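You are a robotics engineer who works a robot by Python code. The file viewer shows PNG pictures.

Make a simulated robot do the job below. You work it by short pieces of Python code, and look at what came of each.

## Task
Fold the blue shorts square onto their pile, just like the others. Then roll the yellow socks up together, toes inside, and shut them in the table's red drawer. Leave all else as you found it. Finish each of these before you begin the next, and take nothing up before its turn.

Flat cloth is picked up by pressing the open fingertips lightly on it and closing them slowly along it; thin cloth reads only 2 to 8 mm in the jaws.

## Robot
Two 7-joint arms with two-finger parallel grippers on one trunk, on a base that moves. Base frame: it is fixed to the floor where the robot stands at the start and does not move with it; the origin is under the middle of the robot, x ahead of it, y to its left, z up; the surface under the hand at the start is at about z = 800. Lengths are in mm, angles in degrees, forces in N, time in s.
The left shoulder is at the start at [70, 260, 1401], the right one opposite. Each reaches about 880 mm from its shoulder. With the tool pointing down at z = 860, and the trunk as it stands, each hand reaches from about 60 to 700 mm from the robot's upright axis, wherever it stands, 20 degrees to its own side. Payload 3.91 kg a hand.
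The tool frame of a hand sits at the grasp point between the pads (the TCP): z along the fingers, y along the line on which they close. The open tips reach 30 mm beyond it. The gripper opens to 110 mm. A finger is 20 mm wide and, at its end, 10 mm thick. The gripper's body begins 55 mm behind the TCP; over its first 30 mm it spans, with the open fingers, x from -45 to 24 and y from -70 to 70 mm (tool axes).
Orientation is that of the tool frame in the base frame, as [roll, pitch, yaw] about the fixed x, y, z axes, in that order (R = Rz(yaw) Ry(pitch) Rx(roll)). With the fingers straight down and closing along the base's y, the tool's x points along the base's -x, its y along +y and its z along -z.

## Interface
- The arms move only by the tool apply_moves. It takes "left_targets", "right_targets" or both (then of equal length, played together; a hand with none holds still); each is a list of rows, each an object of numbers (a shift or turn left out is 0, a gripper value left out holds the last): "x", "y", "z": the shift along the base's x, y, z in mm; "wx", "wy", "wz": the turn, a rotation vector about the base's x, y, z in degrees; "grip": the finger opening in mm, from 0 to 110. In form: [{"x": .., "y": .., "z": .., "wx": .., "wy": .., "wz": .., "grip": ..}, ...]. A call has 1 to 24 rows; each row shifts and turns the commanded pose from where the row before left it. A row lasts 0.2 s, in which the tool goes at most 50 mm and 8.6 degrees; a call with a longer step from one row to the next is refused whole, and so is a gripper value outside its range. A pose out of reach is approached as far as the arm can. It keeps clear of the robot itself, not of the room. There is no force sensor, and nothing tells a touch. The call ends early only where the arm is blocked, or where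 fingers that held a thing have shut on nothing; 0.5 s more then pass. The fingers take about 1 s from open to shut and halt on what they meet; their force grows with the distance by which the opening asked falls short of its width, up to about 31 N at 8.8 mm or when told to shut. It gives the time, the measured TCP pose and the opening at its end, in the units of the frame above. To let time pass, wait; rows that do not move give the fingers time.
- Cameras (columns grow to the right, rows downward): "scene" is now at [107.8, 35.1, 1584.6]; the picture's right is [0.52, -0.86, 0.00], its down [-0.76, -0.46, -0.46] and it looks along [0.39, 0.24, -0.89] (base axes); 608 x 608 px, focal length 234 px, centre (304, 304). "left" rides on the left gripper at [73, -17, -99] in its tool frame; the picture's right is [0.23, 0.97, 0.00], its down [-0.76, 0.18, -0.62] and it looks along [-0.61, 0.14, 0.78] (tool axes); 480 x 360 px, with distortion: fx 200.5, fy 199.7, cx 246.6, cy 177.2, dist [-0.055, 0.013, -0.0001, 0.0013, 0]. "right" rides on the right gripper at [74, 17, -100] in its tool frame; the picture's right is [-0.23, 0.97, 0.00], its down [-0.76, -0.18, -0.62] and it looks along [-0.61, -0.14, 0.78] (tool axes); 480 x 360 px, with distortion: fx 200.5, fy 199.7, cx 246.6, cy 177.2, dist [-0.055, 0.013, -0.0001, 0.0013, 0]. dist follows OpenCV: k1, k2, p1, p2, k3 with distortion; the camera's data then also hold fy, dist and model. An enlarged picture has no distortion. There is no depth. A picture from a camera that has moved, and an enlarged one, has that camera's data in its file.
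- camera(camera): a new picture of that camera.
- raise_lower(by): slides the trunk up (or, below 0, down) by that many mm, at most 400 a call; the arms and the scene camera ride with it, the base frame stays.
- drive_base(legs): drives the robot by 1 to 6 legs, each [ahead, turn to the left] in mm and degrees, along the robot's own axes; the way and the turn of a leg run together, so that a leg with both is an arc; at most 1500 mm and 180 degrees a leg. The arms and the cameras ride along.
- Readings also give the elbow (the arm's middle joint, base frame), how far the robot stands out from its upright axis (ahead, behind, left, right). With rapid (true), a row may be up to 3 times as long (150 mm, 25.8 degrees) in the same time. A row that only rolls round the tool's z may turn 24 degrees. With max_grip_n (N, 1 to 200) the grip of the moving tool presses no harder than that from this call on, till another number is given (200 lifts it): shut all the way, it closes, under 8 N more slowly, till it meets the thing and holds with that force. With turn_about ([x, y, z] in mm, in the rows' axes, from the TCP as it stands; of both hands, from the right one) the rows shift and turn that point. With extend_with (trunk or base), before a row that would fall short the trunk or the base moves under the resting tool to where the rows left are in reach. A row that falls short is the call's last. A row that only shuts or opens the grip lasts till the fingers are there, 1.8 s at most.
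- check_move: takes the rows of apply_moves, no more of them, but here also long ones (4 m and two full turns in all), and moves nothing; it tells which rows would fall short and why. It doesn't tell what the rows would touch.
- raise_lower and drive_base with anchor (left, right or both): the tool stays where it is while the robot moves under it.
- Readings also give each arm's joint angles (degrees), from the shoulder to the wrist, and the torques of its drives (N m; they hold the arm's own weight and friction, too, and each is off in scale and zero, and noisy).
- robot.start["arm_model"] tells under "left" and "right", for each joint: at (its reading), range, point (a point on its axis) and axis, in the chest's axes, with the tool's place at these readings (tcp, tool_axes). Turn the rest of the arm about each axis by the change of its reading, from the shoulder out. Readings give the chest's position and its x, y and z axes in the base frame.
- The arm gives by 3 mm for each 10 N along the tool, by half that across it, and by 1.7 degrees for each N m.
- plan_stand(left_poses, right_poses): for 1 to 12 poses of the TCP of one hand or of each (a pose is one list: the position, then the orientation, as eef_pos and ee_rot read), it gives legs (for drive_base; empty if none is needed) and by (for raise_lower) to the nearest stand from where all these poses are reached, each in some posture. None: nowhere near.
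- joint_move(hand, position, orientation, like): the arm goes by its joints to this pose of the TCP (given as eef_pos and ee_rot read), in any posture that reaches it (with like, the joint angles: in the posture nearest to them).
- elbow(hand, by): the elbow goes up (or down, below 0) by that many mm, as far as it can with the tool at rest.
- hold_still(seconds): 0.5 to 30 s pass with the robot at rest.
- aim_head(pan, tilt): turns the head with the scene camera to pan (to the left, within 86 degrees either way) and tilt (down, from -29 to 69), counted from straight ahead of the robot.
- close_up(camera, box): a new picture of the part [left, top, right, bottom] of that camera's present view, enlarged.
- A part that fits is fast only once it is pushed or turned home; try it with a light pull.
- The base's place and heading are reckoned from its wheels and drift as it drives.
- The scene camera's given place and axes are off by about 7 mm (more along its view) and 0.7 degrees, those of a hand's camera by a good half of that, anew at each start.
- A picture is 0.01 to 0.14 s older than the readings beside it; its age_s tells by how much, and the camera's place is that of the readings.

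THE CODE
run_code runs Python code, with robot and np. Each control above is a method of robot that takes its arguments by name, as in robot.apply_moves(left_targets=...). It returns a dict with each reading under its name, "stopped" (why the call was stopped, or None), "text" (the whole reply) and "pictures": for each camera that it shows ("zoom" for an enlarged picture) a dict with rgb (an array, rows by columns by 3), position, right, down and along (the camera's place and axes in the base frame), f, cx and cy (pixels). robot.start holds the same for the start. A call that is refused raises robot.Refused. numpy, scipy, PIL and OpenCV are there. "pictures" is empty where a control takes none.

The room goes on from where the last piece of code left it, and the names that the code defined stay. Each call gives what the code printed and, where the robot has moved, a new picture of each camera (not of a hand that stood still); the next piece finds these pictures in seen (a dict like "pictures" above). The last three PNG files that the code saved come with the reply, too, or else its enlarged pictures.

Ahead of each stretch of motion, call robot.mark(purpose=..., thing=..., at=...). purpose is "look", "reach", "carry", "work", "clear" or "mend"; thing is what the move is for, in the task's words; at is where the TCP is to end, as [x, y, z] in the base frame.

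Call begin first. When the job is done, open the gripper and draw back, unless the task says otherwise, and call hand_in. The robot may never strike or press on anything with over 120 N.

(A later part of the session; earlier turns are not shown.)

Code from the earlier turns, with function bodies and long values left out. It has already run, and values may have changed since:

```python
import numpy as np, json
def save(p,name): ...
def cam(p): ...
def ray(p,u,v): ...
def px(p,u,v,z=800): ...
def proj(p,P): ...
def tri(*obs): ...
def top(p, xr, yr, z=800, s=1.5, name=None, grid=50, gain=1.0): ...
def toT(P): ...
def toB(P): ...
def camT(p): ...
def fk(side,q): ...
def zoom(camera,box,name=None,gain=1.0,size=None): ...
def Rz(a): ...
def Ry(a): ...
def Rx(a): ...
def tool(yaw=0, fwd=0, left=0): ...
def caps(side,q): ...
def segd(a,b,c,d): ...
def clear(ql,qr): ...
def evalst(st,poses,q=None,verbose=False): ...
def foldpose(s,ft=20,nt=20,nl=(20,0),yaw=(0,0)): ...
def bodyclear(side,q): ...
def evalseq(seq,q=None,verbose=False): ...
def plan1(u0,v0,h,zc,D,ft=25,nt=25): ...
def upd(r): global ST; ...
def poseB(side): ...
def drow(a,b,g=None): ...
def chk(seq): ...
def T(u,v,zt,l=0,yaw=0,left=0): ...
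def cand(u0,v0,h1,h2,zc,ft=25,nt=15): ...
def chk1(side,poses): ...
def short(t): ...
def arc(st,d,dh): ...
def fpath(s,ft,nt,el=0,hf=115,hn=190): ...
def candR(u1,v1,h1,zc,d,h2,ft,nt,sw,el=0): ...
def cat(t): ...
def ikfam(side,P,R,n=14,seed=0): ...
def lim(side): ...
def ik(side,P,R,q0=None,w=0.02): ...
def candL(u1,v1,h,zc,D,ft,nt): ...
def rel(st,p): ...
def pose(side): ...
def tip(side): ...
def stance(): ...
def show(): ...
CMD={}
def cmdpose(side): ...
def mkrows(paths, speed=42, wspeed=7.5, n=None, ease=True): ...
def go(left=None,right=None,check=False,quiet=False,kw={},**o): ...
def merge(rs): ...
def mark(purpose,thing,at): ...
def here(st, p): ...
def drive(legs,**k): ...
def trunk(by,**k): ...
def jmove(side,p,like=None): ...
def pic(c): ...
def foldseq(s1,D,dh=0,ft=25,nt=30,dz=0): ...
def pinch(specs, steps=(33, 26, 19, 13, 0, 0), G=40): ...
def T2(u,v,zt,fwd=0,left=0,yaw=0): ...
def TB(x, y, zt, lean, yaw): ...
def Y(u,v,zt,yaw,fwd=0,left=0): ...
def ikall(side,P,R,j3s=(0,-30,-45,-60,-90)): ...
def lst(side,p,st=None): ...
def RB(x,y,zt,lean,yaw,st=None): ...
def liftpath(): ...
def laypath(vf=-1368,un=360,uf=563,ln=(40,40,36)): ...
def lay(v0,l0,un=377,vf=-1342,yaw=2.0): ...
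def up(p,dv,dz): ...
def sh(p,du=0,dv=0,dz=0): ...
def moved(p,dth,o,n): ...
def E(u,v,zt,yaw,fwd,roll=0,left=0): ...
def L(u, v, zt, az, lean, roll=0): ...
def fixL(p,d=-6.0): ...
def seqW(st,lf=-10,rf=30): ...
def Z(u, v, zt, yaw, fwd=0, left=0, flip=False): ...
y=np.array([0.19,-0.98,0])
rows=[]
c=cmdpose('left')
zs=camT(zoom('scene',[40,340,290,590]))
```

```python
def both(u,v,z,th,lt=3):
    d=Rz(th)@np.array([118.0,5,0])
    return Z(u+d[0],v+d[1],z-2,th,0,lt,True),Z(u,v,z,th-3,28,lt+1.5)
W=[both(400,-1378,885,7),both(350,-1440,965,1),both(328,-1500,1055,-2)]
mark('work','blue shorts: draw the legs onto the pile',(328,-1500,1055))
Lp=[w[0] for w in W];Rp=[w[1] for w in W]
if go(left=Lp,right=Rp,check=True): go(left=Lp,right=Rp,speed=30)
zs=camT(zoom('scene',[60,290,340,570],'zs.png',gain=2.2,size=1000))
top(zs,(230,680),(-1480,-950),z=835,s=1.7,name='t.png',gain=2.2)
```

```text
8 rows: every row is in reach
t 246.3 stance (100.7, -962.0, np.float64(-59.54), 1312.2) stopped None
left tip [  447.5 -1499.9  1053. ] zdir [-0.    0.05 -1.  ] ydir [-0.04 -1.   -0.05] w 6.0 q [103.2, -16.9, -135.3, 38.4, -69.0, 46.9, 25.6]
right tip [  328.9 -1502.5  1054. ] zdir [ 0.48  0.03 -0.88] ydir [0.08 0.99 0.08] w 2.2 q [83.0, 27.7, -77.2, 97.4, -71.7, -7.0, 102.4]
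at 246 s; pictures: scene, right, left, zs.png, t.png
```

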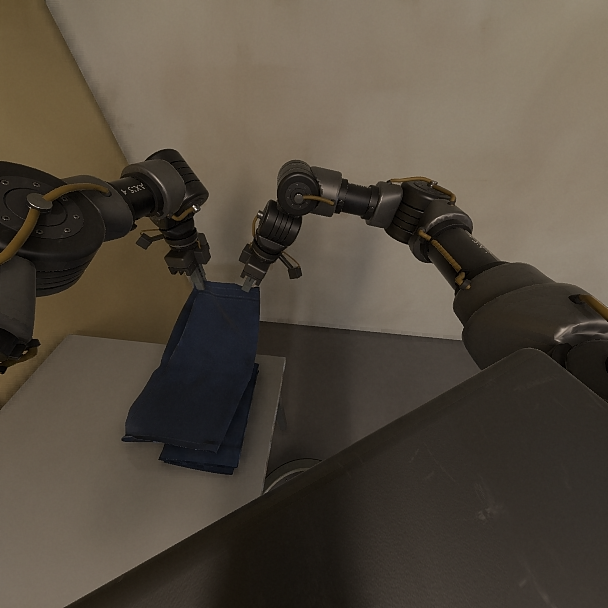

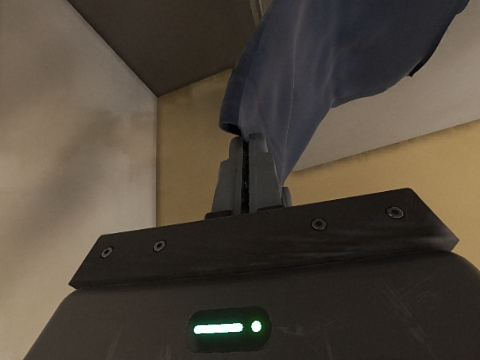

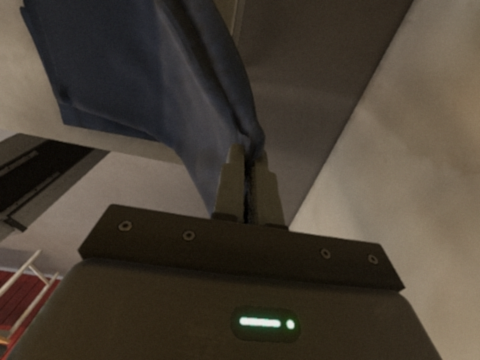

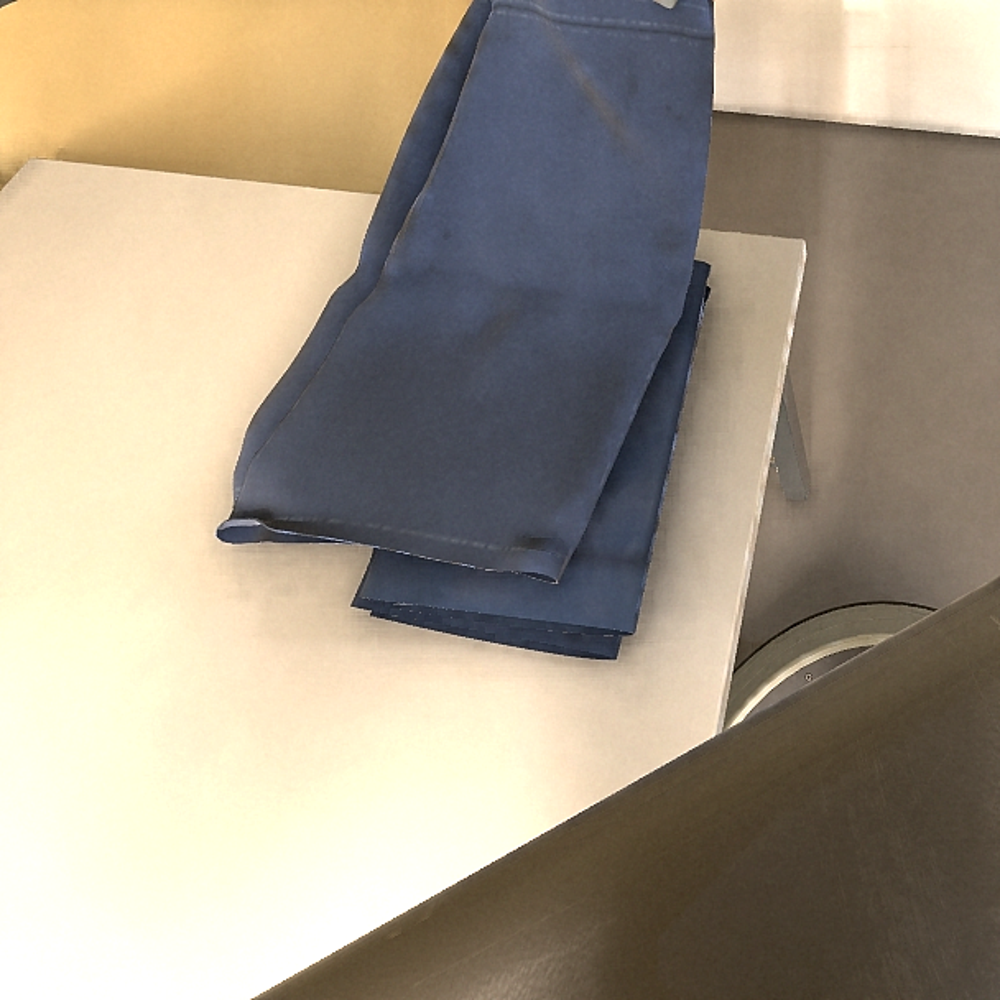

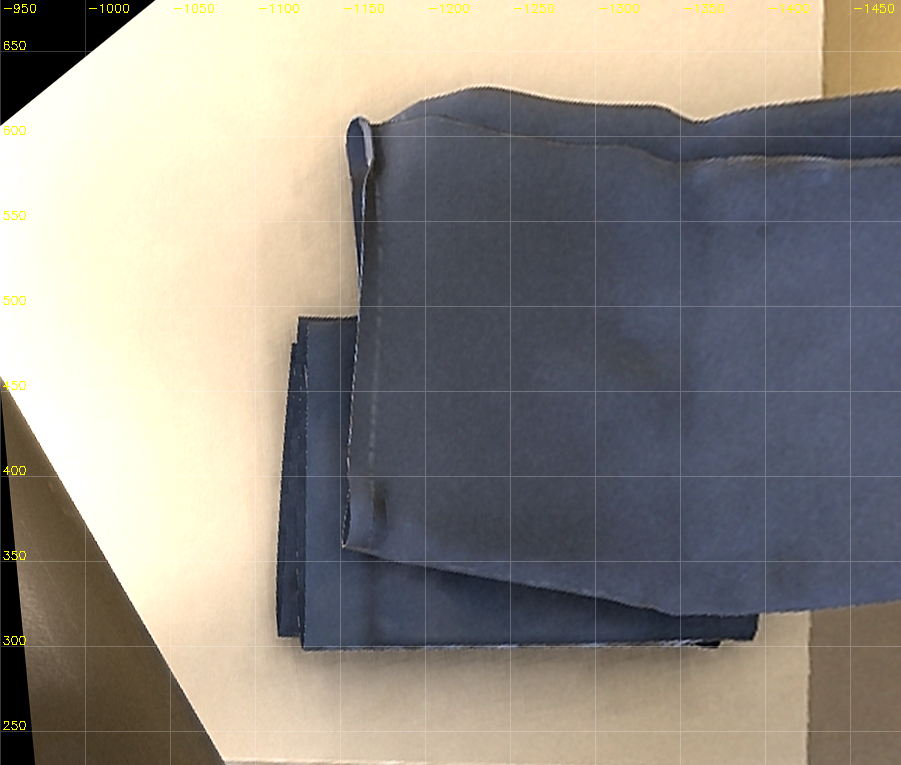

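```python
zr=camT(zoom('right',[170,70,330,190],'zr.png',gain=2.5,size=1100))
zl=fixL(camT(zoom('left',[150,50,350,200],'zl.png',gain=2.8,size=1100)))
zs2=camT(zoom('scene',[175,255,275,355],'zs.png',gain=2.2,size=1000))
```

```text
at 247 s; pictures: zr.png, zl.png, zs.png
```

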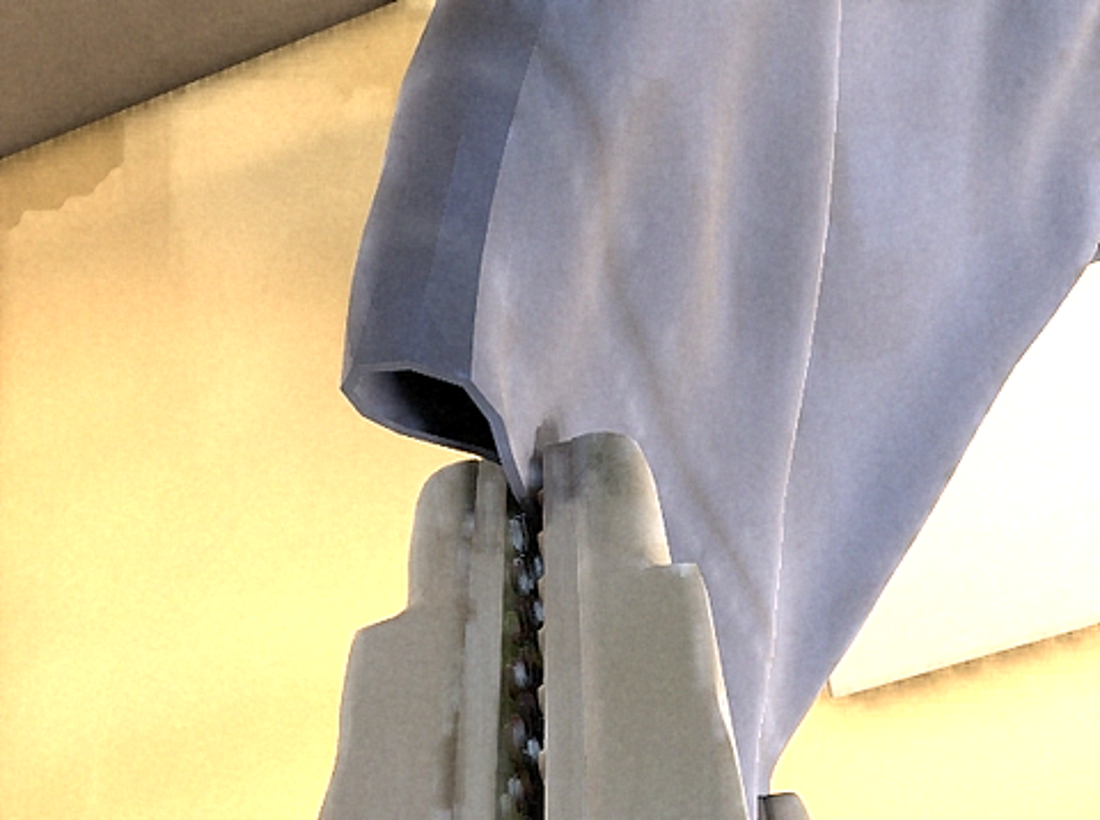

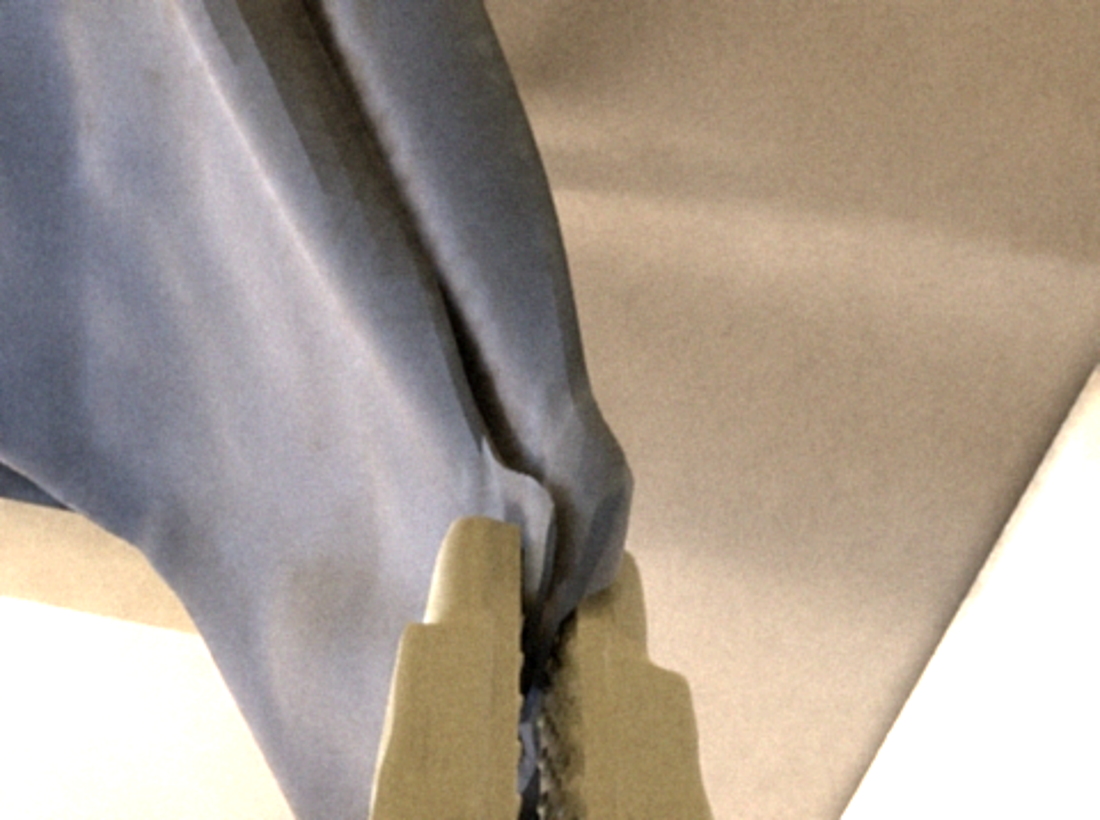

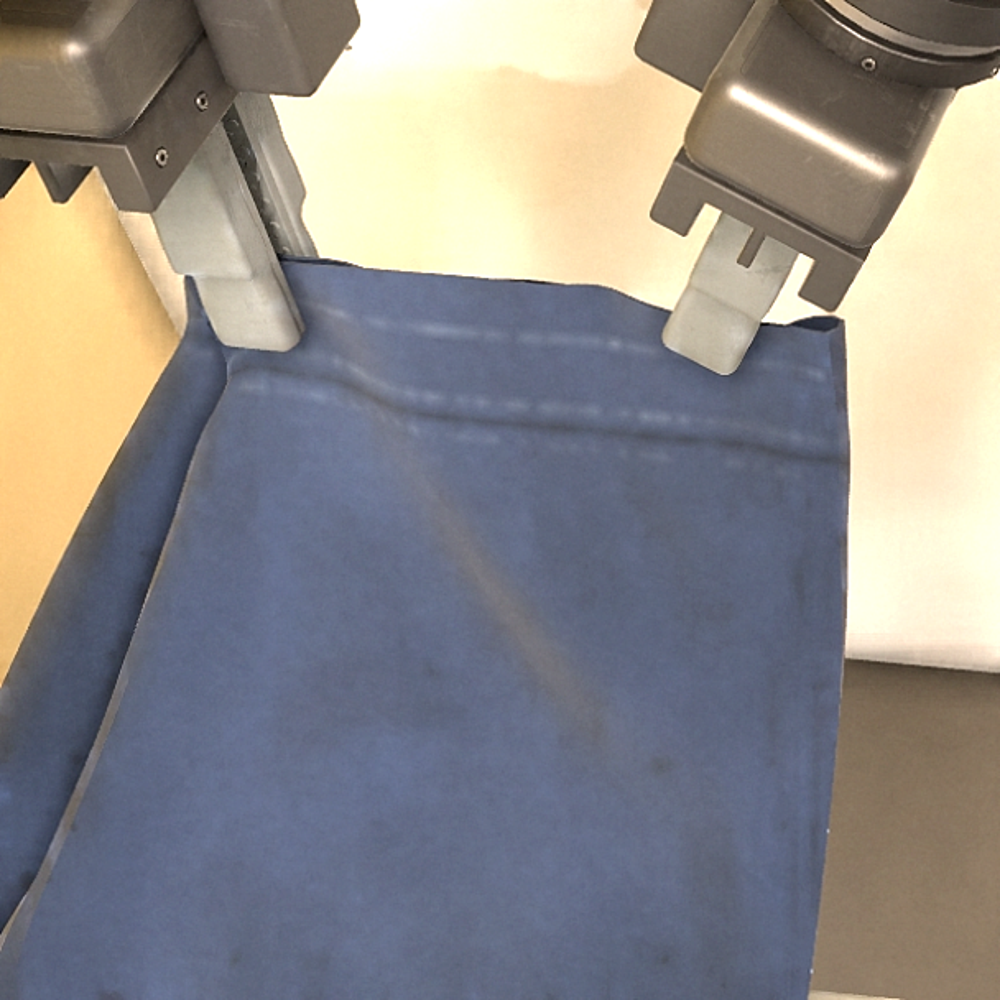

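```python
mark('work','blue shorts: draw the legs onto the pile',(303,-1515,1095))
for lt in (-4,-10,-16):
    W=[both(303,-1517,1092,-2,lt)]
    Lp=[w[0] for w in W];Rp=[w[1] for w in W]
    if go(left=Lp,right=Rp,check=True): go(left=Lp,right=Rp,speed=22); break
zs=camT(zoom('scene',[60,290,340,570],'zs.png',gain=2.2,size=1000))
top(zs,(230,680),(-1480,-950),z=835,s=1.7,name='t.png',gain=2.2)
```

```text
2 rows: every row is in reach
t 248.1 stance (100.7, -962.0, np.float64(-59.54), 1313.0) stopped None
left tip [  421.7 -1516.7  1090.3] zdir [-0.   -0.07 -1.  ] ydir [-0.04 -1.    0.07] w 6.0 q [107.3, -12.7, -122.4, 47.7, -69.3, 34.5, 31.1]
right tip [  303.9 -1519.6  1091.7] zdir [ 0.46 -0.07 -0.88] ydir [ 0.09  1.   -0.04] w 2.2 q [92.5, 31.1, -84.9, 103.8, -69.8, -6.8, 106.5]
at 248 s; pictures: scene, right, left, zs.png, t.png
```

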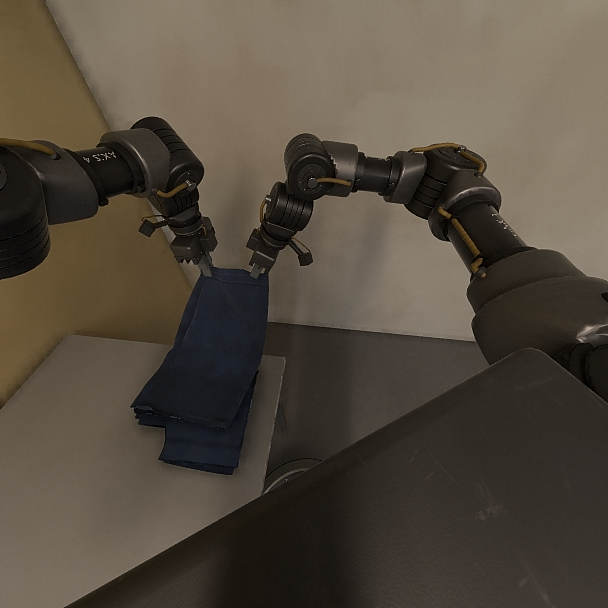

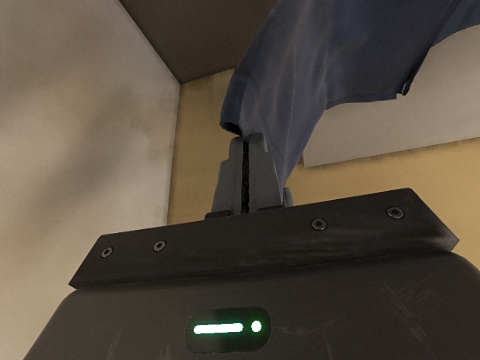

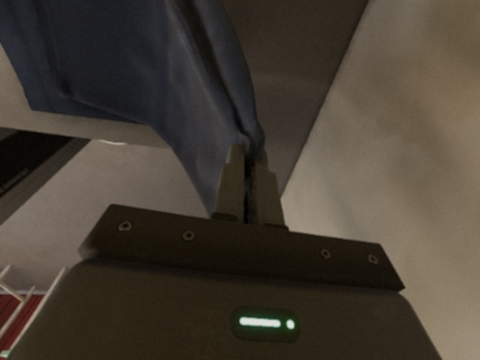

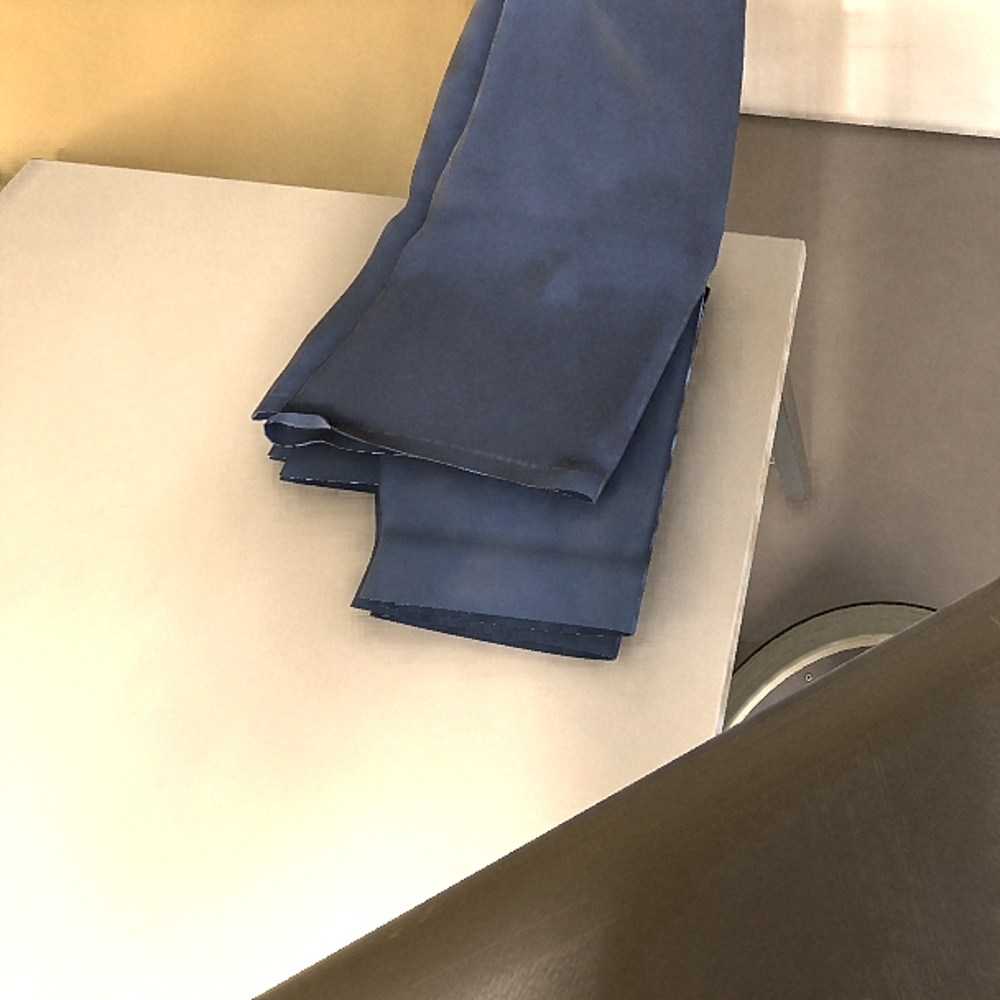

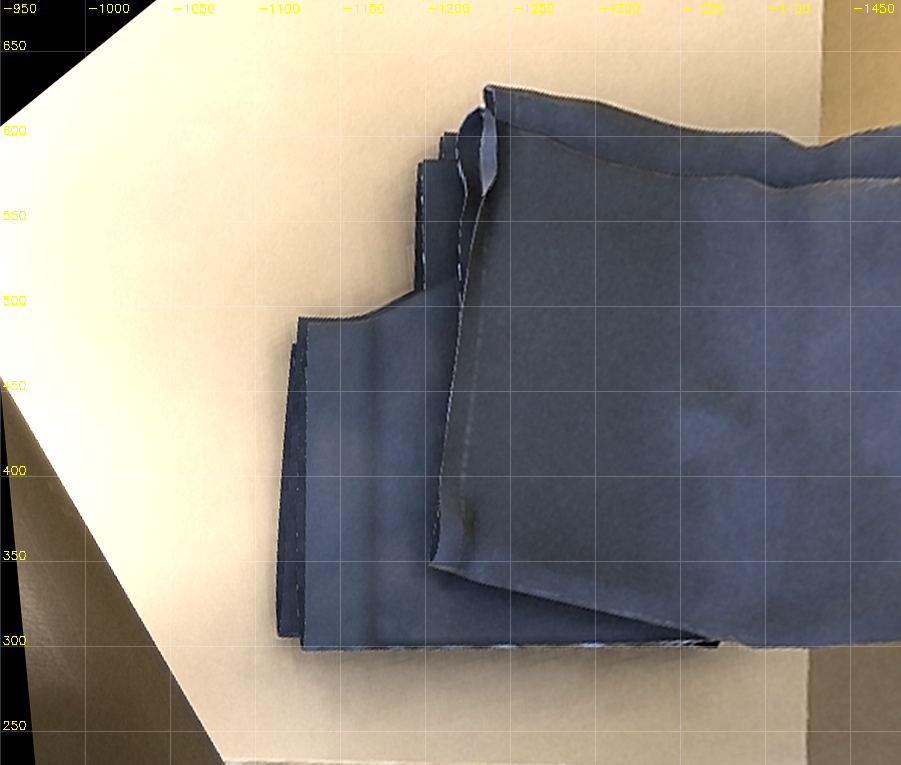

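```python
def both2(u,v,z,dv,lt,yl):
    return Z(u+117,v+dv,z-2,yl,0,lt,True),Z(u,v,z,yl-1,28,lt+1.5)
W=[both2(316,-1470,1070,-1,-4,-2),both2(329,-1390,1062,-5,-8,-2),both2(332,-1290,1022,-10,-14,-2),both2(332,-1200,938,-14,-20,-2),both2(332,-1146,858,-16,-24,-2)]
mark('work','blue shorts: fold the waist over the legs',(332,-1146,858))
Lp=[w[0] for w in W];Rp=[w[1] for w in W]
if go(left=Lp,right=Rp,check=True): go(left=Lp,right=Rp,speed=32)
zs=camT(zoom('scene',[100,320,300,520],'zs.png',gain=2.2,size=1000))
top(zs,(230,680),(-1480,-1030),z=840,s=2,name='t.png',gain=2.2)
```

```text
13 rows: right hand would fall short: row 8, 9, 10, 11, 12 (row 8: joint 5, 7 at its end (1 is at the shoulder); short by 11.0 mm and 1.0 degrees; another posture of the arm reaches the last pose; with extend_with the robot looks for a place from which the rows are in reach)
at 249 s; pictures: scene, zs.png, t.png
```

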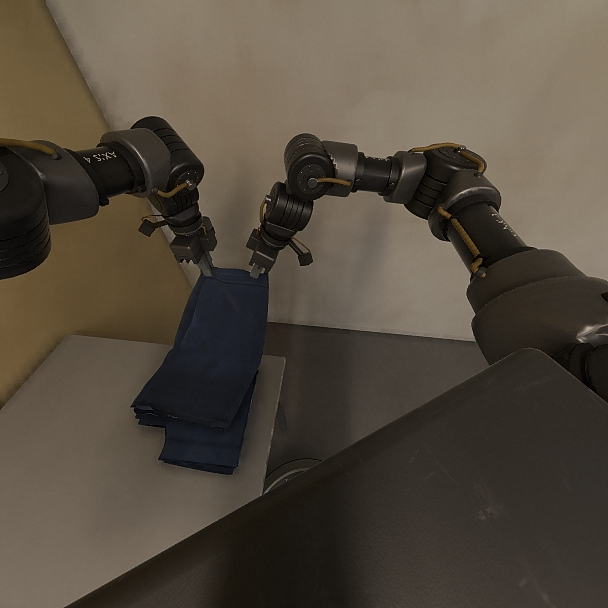

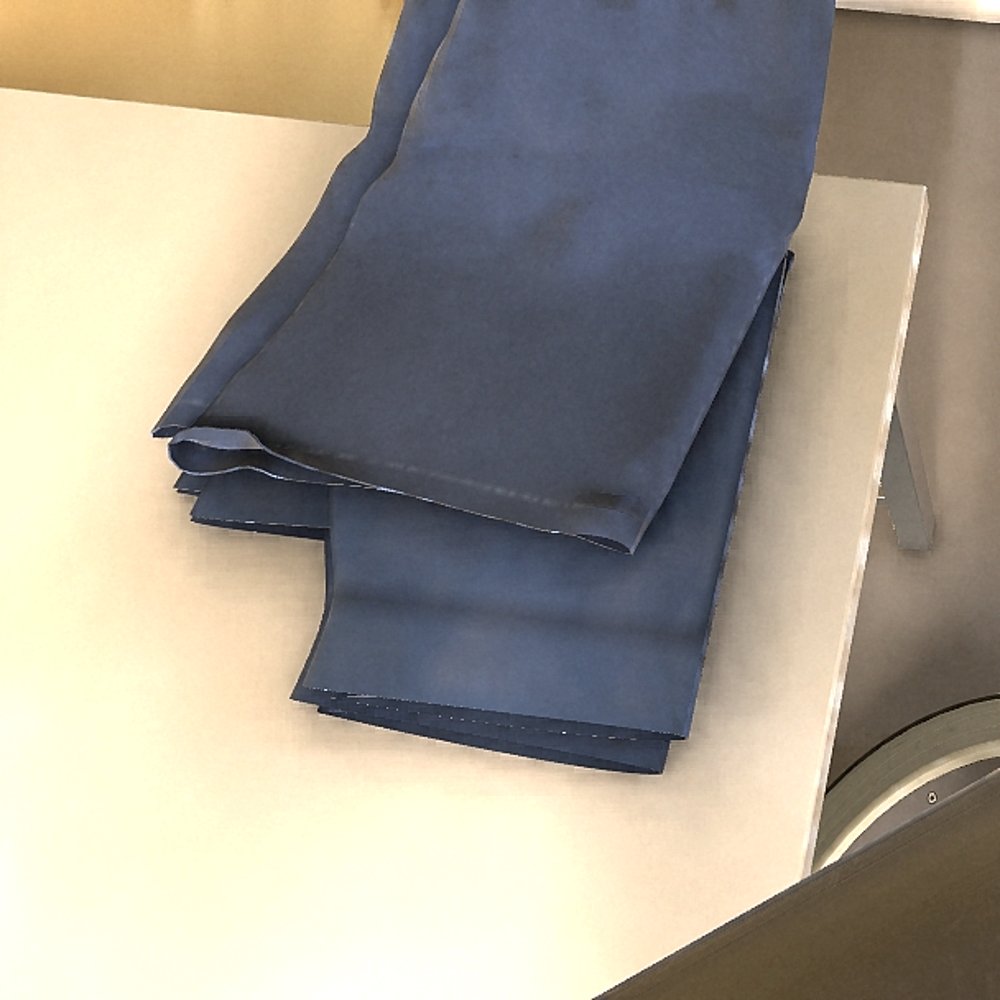

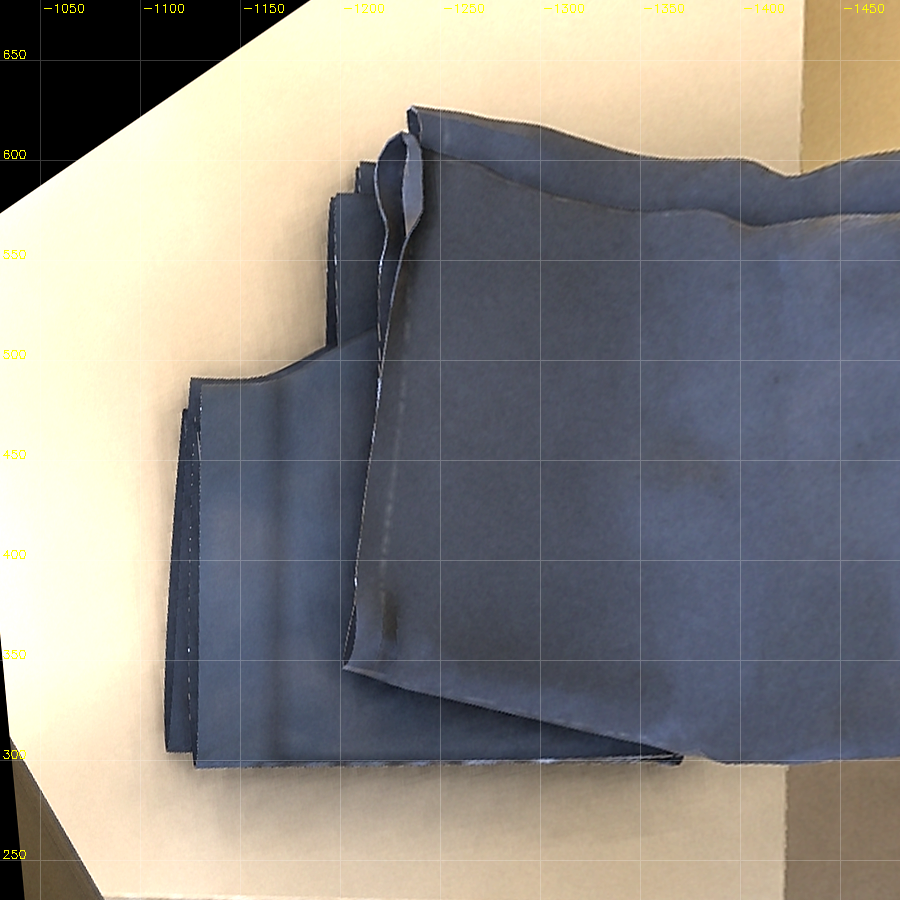

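```python
def both3(u,v,z,dv,lt,rt,rf=28):
    return Z(u+117,v+dv,z-2,-2,0,lt,True),Z(u,v,z,-3,rf,rt)
done=False
for rt,rf in((-8,30),(-2,30),(3,32),(8,35)):
    W=[both3(316,-1470,1070,-1,-4,0,rf),both3(329,-1390,1062,-5,-8,max(rt,0),rf),both3(332,-1290,1022,-10,-12,max(rt,0),rf),both3(332,-1200,938,-14,-16,max(rt,-2),rf),both3(332,-1146,858,-16,-20,rt,rf)]
    Lp=[w[0] for w in W];Rp=[w[1] for w in W]
    ex=both3(332,-1100,852,-16,-20,rt,rf)
    if go(left=Lp+[ex[0]],right=Rp+[ex[1]],check=True): print(rt,rf); go(left=Lp,right=Rp,speed=32); done=True; break
if done:
    zs=camT(zoom('scene',[100,320,300,520],'zs.png',gain=2.2,size=1000))
    top(zs,(230,680),(-1480,-1030),z=840,s=2,name='t.png',gain=2.2)
```

```text
14 rows: right hand would fall short: row 13, 14 (row 13: joint 2, 5, 7 at its end (1 is at the shoulder); short by 12.0 mm and 1.0 degrees; another posture of the arm reaches the last pose; with extend_with the robot looks for a place from which the rows are in reach)
14 rows: every row is in reach
-2 30
t 253.4 stance (100.7, -962.0, np.float64(-59.54), 1312.3) stopped None
left tip [  450.8 -1161.9   856.2] zdir [-0.01 -0.34 -0.94] ydir [-0.03 -0.94  0.34] w 6.0 q [73.2, 38.5, -118.9, 134.3, -53.2, -53.0, 48.8]
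right tip [  333.8 -1147.9   857.7] zdir [ 0.5  -0.05 -0.87] ydir [ 0.05  1.   -0.03] w 2.2 q [68.3, -14.0, -117.2, 116.1, -70.0, -57.3, 158.2]
at 253 s; pictures: scene, right, left, zs.png, t.png
```

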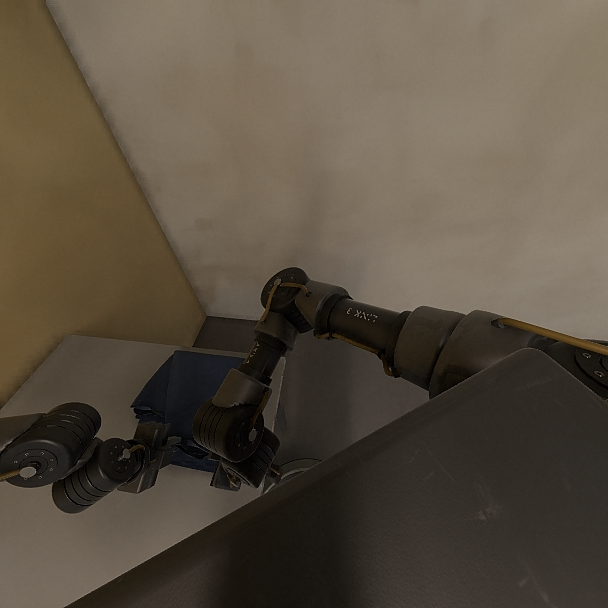

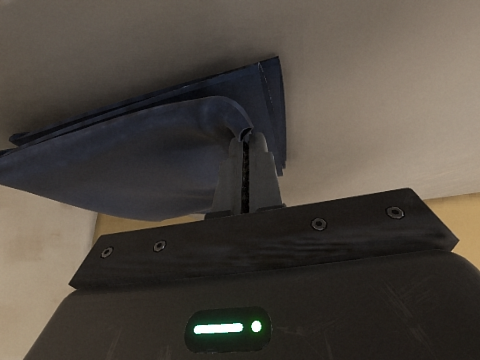

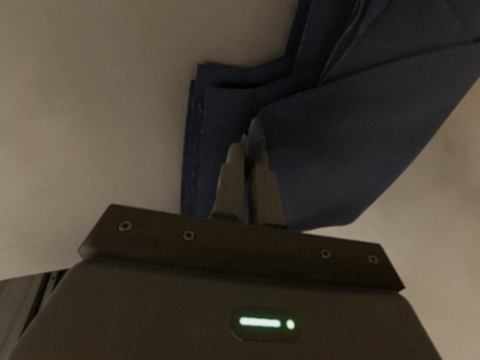

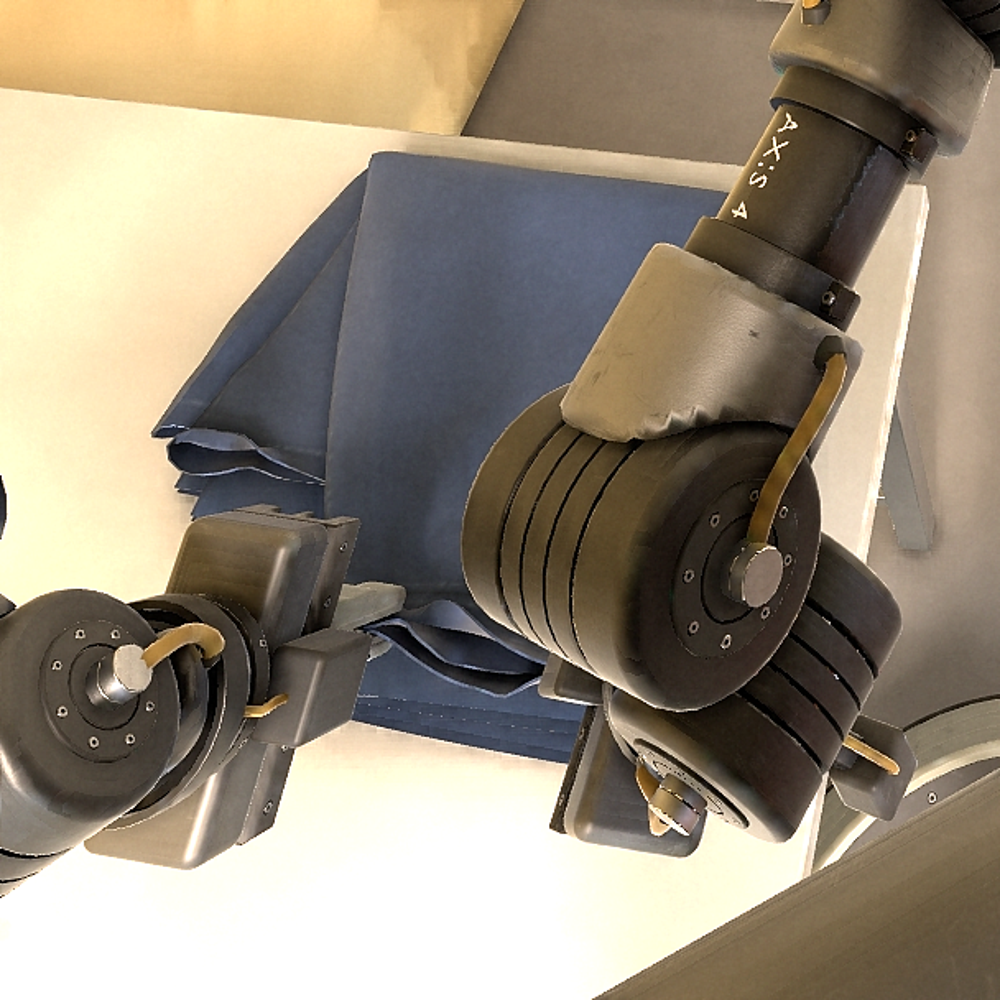

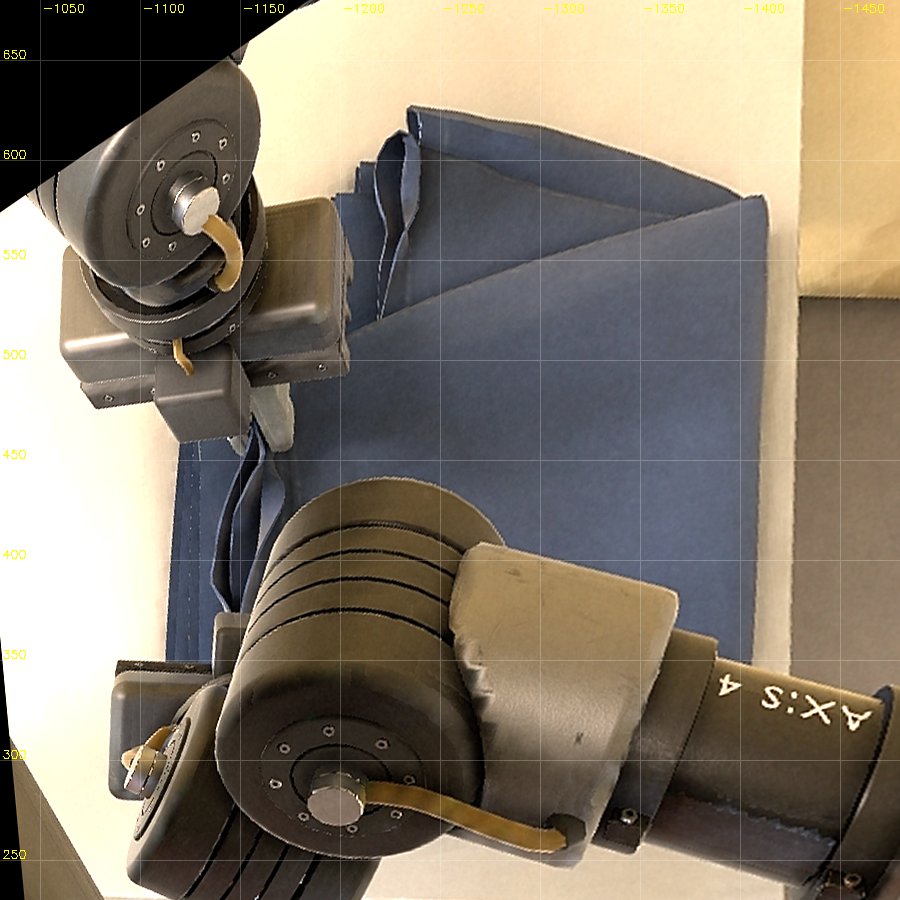

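```python
zr=camT(zoom('right',[0,20,330,250],'zr.png',gain=2.6,size=1200))
zl=fixL(camT(zoom('left',[160,0,480,240],'zl.png',gain=3.0,size=1200)))
pr=pic('right'); pl=fixL(pic('left'))
print('pile near corner',px(pr,279,56,822),'pile far waist corner',px(pl,205,86,825))
for z in(840,850,860): print(z,'fold edge',px(pr,205,97,z),px(pr,100,125,z),px(pr,0,152,z),' seam',px(pl,270,102,z),px(pl,480,42,z))
print('pile edge',px(pr,130,100,822),px(pr,12,135,815))
```

```text
pile near corner [  295.3 -1114.7   822. ] pile far waist corner [  488.3 -1134.    825. ]
840 fold edge [  295.  -1163.7   840. ] [  293.5 -1244.8   840. ] [  291. -1349.   840.]  seam [  485.9 -1177.9   840. ] [  558. -1373.   840.]
850 fold edge [  285.7 -1159.3   850. ] [  284.3 -1231.9   850. ] [  282.1 -1325.    850. ]  seam [  489.4 -1172.1   850. ] [  555.7 -1351.9   850. ]
860 fold edge [  276.3 -1154.9   860. ] [  275.1 -1218.9   860. ] [  273.2 -1301.1   860. ]  seam [  492.8 -1166.4   860. ] [  553.5 -1330.8   860. ]
pile edge [  295.6 -1223.9   822. ] [  298.5 -1362.2   815. ]
at 253 s; pictures: zr.png, zl.png
```

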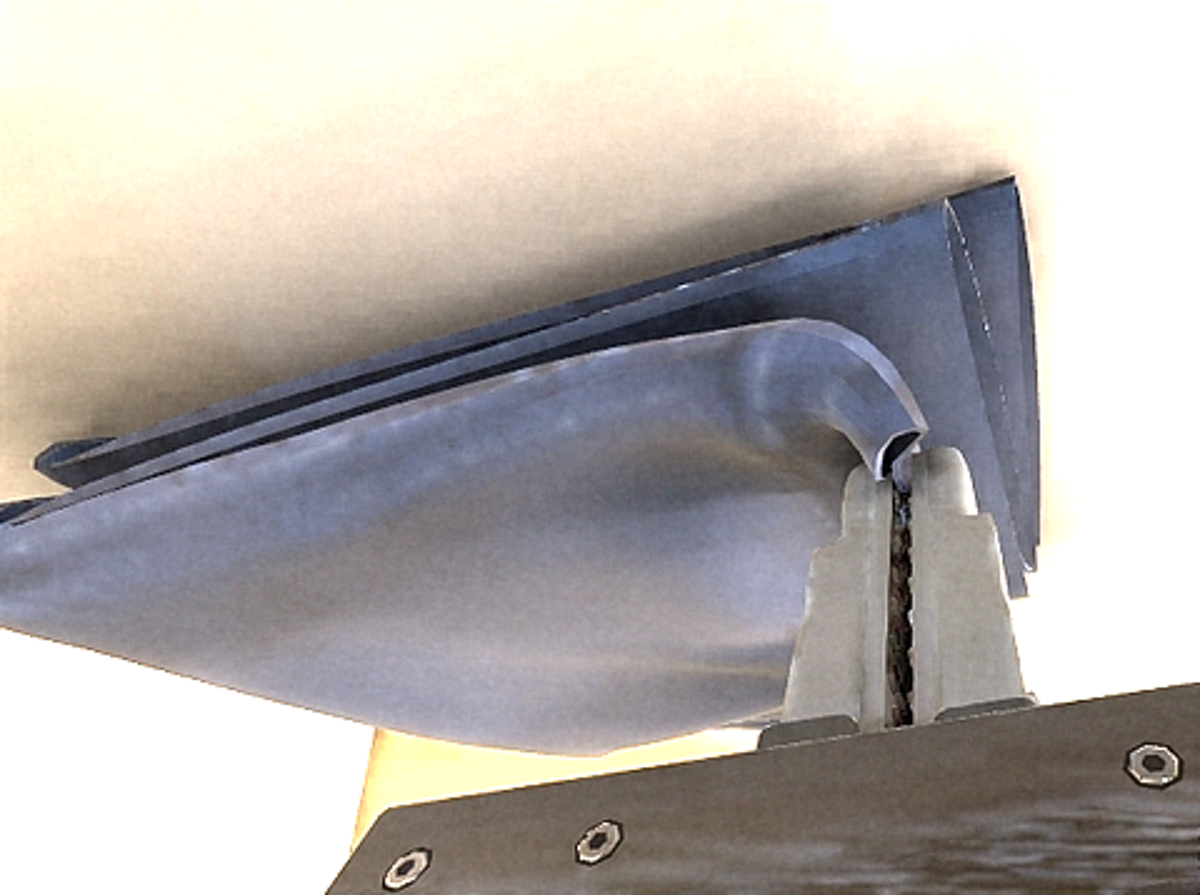

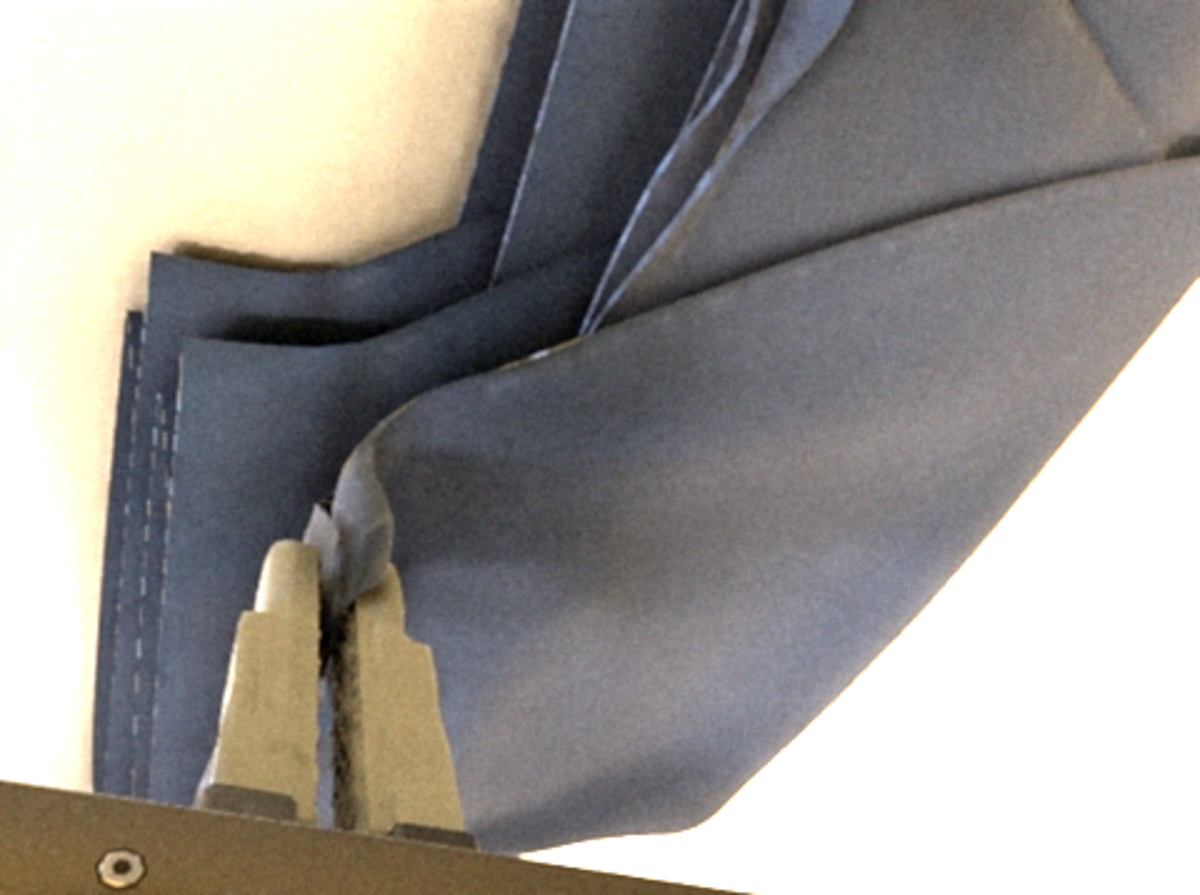

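```python
mark('clear','blue shorts',(333,-1100,900))
w=both3(334,-1147,850,-16,-20,-2,30); go(left=[w[0]],right=[w[1]],quiet=True)
upd(robot.apply_moves(left_targets=[dict(grip=20)],right_targets=[dict(grip=20)]))
w1=both3(334,-1112,849,-4,-20,-2,30); w2=both3(334,-1098,868,0,-18,0,30)
Lp=[(*w1[0],20),(*w2[0],24),(*Z(500,-1040,950,-2,0,-10,True),50)]
Rp=[(*w1[1],20),(*w2[1],24),(*Z(290,-1130,950,-3,30,6),50)]
if go(left=Lp,right=Rp,check=True): go(left=Lp,right=Rp,speed=28)
zs=camT(zoom('scene',[100,320,300,520],'zs.png',gain=2.2,size=1000))
top(zs,(230,680),(-1480,-1030),z=840,s=2,name='t.png',gain=2.2)
```

```text
5 rows: left hand would fall short: row 3, 4, 5 (row 3: joint 3, 4 at its end (1 is at the shoulder); short by 31.0 mm and 2.0 degrees; the last pose is in reach with the trunk moved by 100.0 mm; with extend_with the robot looks for a place from which the rows are in reach)
right hand would fall short: row 3, 4 (row 3: joint 5, 7 at its end (1 is at the shoulder); short by 18.0 mm and 1.0 degrees; another posture of the arm reaches the last pose; with extend_with the robot looks for a place from which the rows are in reach)
at 255 s; pictures: scene, right, left, zs.png, t.png
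```

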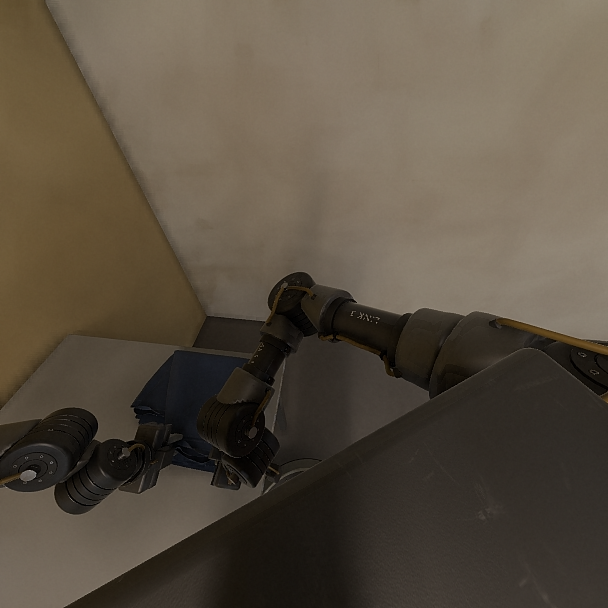

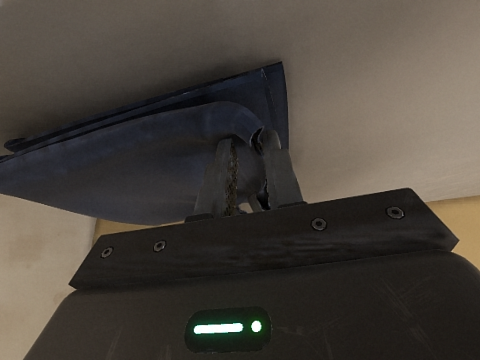

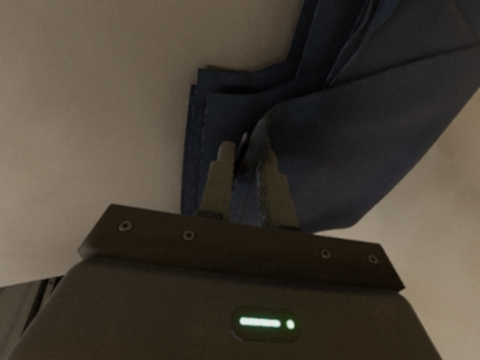

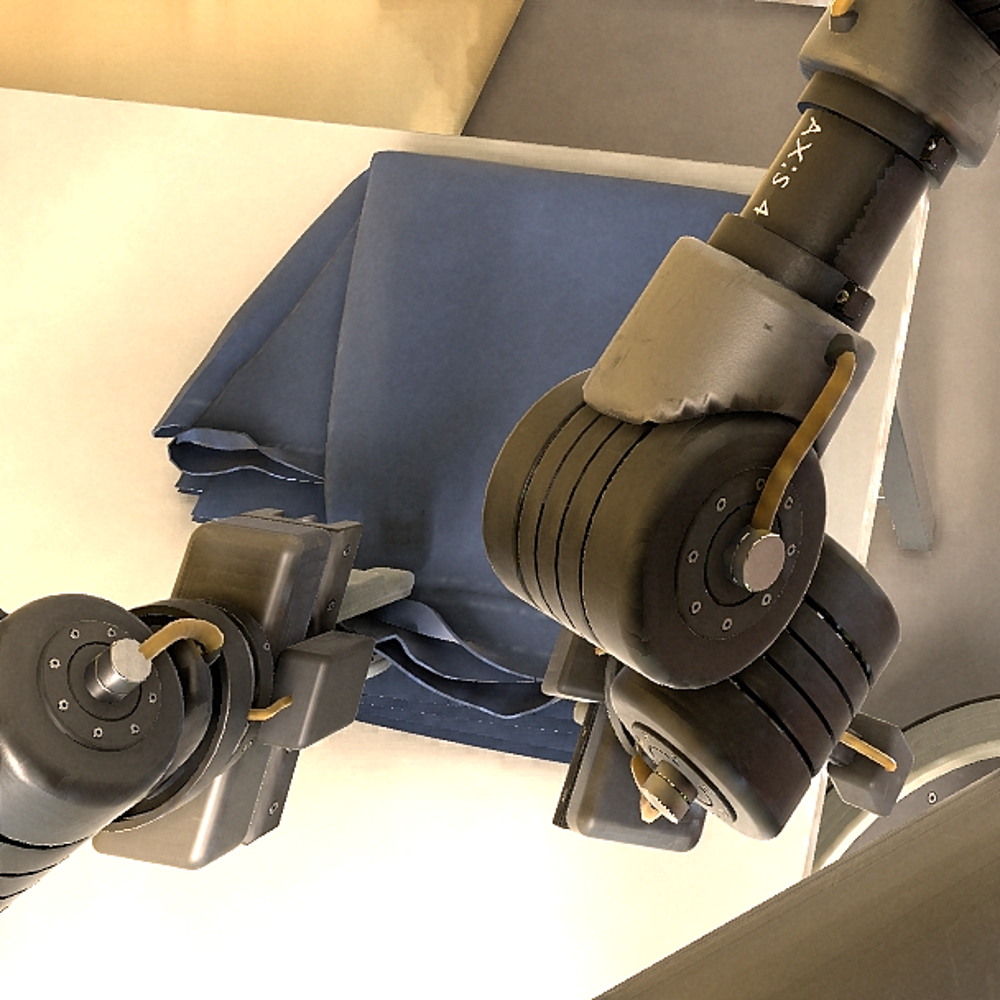

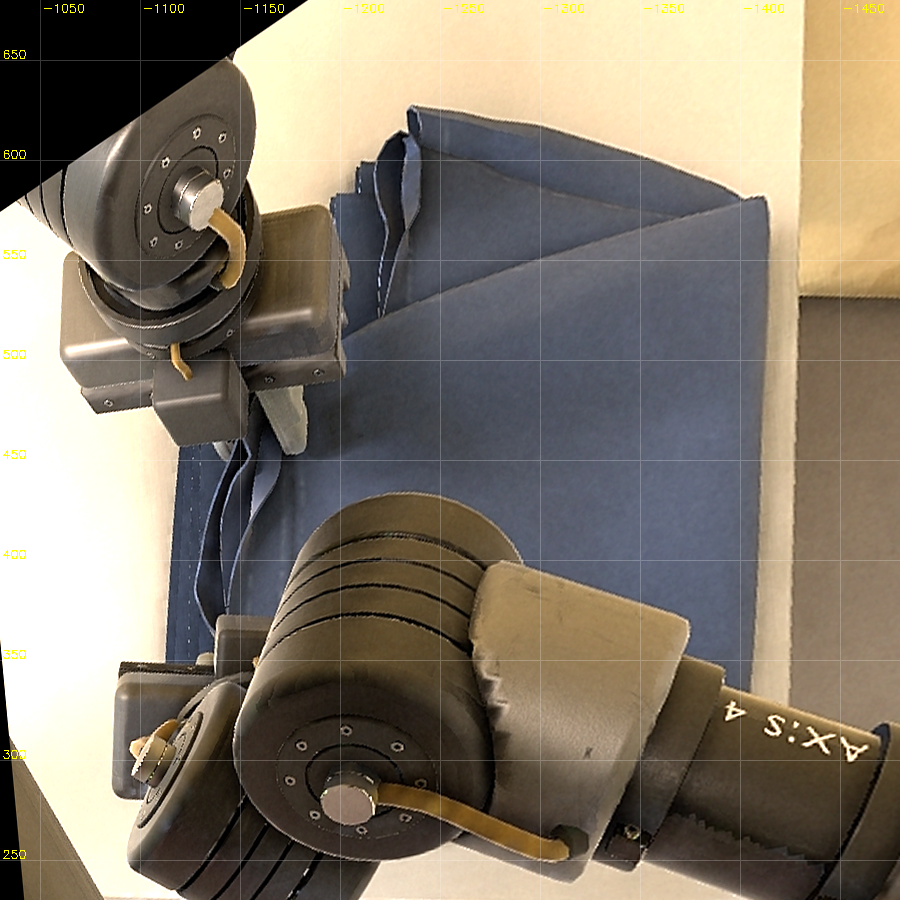

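```python
Lp=[(*Z(452,-1118,847,-2,0,-10,True),20),(*Z(470,-1104,868,-2,0,-4,True),24),(*Z(580,-1090,935,-2,0,0,True),50)]
Rp=[(*Z(334,-1112,849,-3,30,4),20),(*Z(330,-1100,872,-3,30,10),24),(*Z(235,-1180,945,-3,22,12),50)]
if go(left=Lp,right=Rp,check=True): go(left=Lp,right=Rp,speed=28)
zs=camT(zoom('scene',[100,320,300,520],'zs.png',gain=2.2,size=1000))
top(zs,(230,680),(-1480,-1030),z=840,s=2,name='t.png',gain=2.2)
```

```text
7 rows: every row is in reach
t 257.1 stance (100.7, -962.0, np.float64(-59.54), 1312.5) stopped None
left tip [  581.3 -1089.9   935.5] zdir [-0.   -0.01 -1.  ] ydir [-0.04 -1.    0.01] w 50.0 q [96.6, 56.2, -121.6, 133.4, -67.6, -15.0, 40.8]
right tip [  236.6 -1181.7   944.3] zdir [ 0.39  0.17 -0.91] ydir [0.05 0.98 0.21] w 50.2 q [81.2, 3.9, -109.2, 141.2, -65.4, -40.0, 163.5]
at 257 s; pictures: scene, right, left, zs.png, t.png
```

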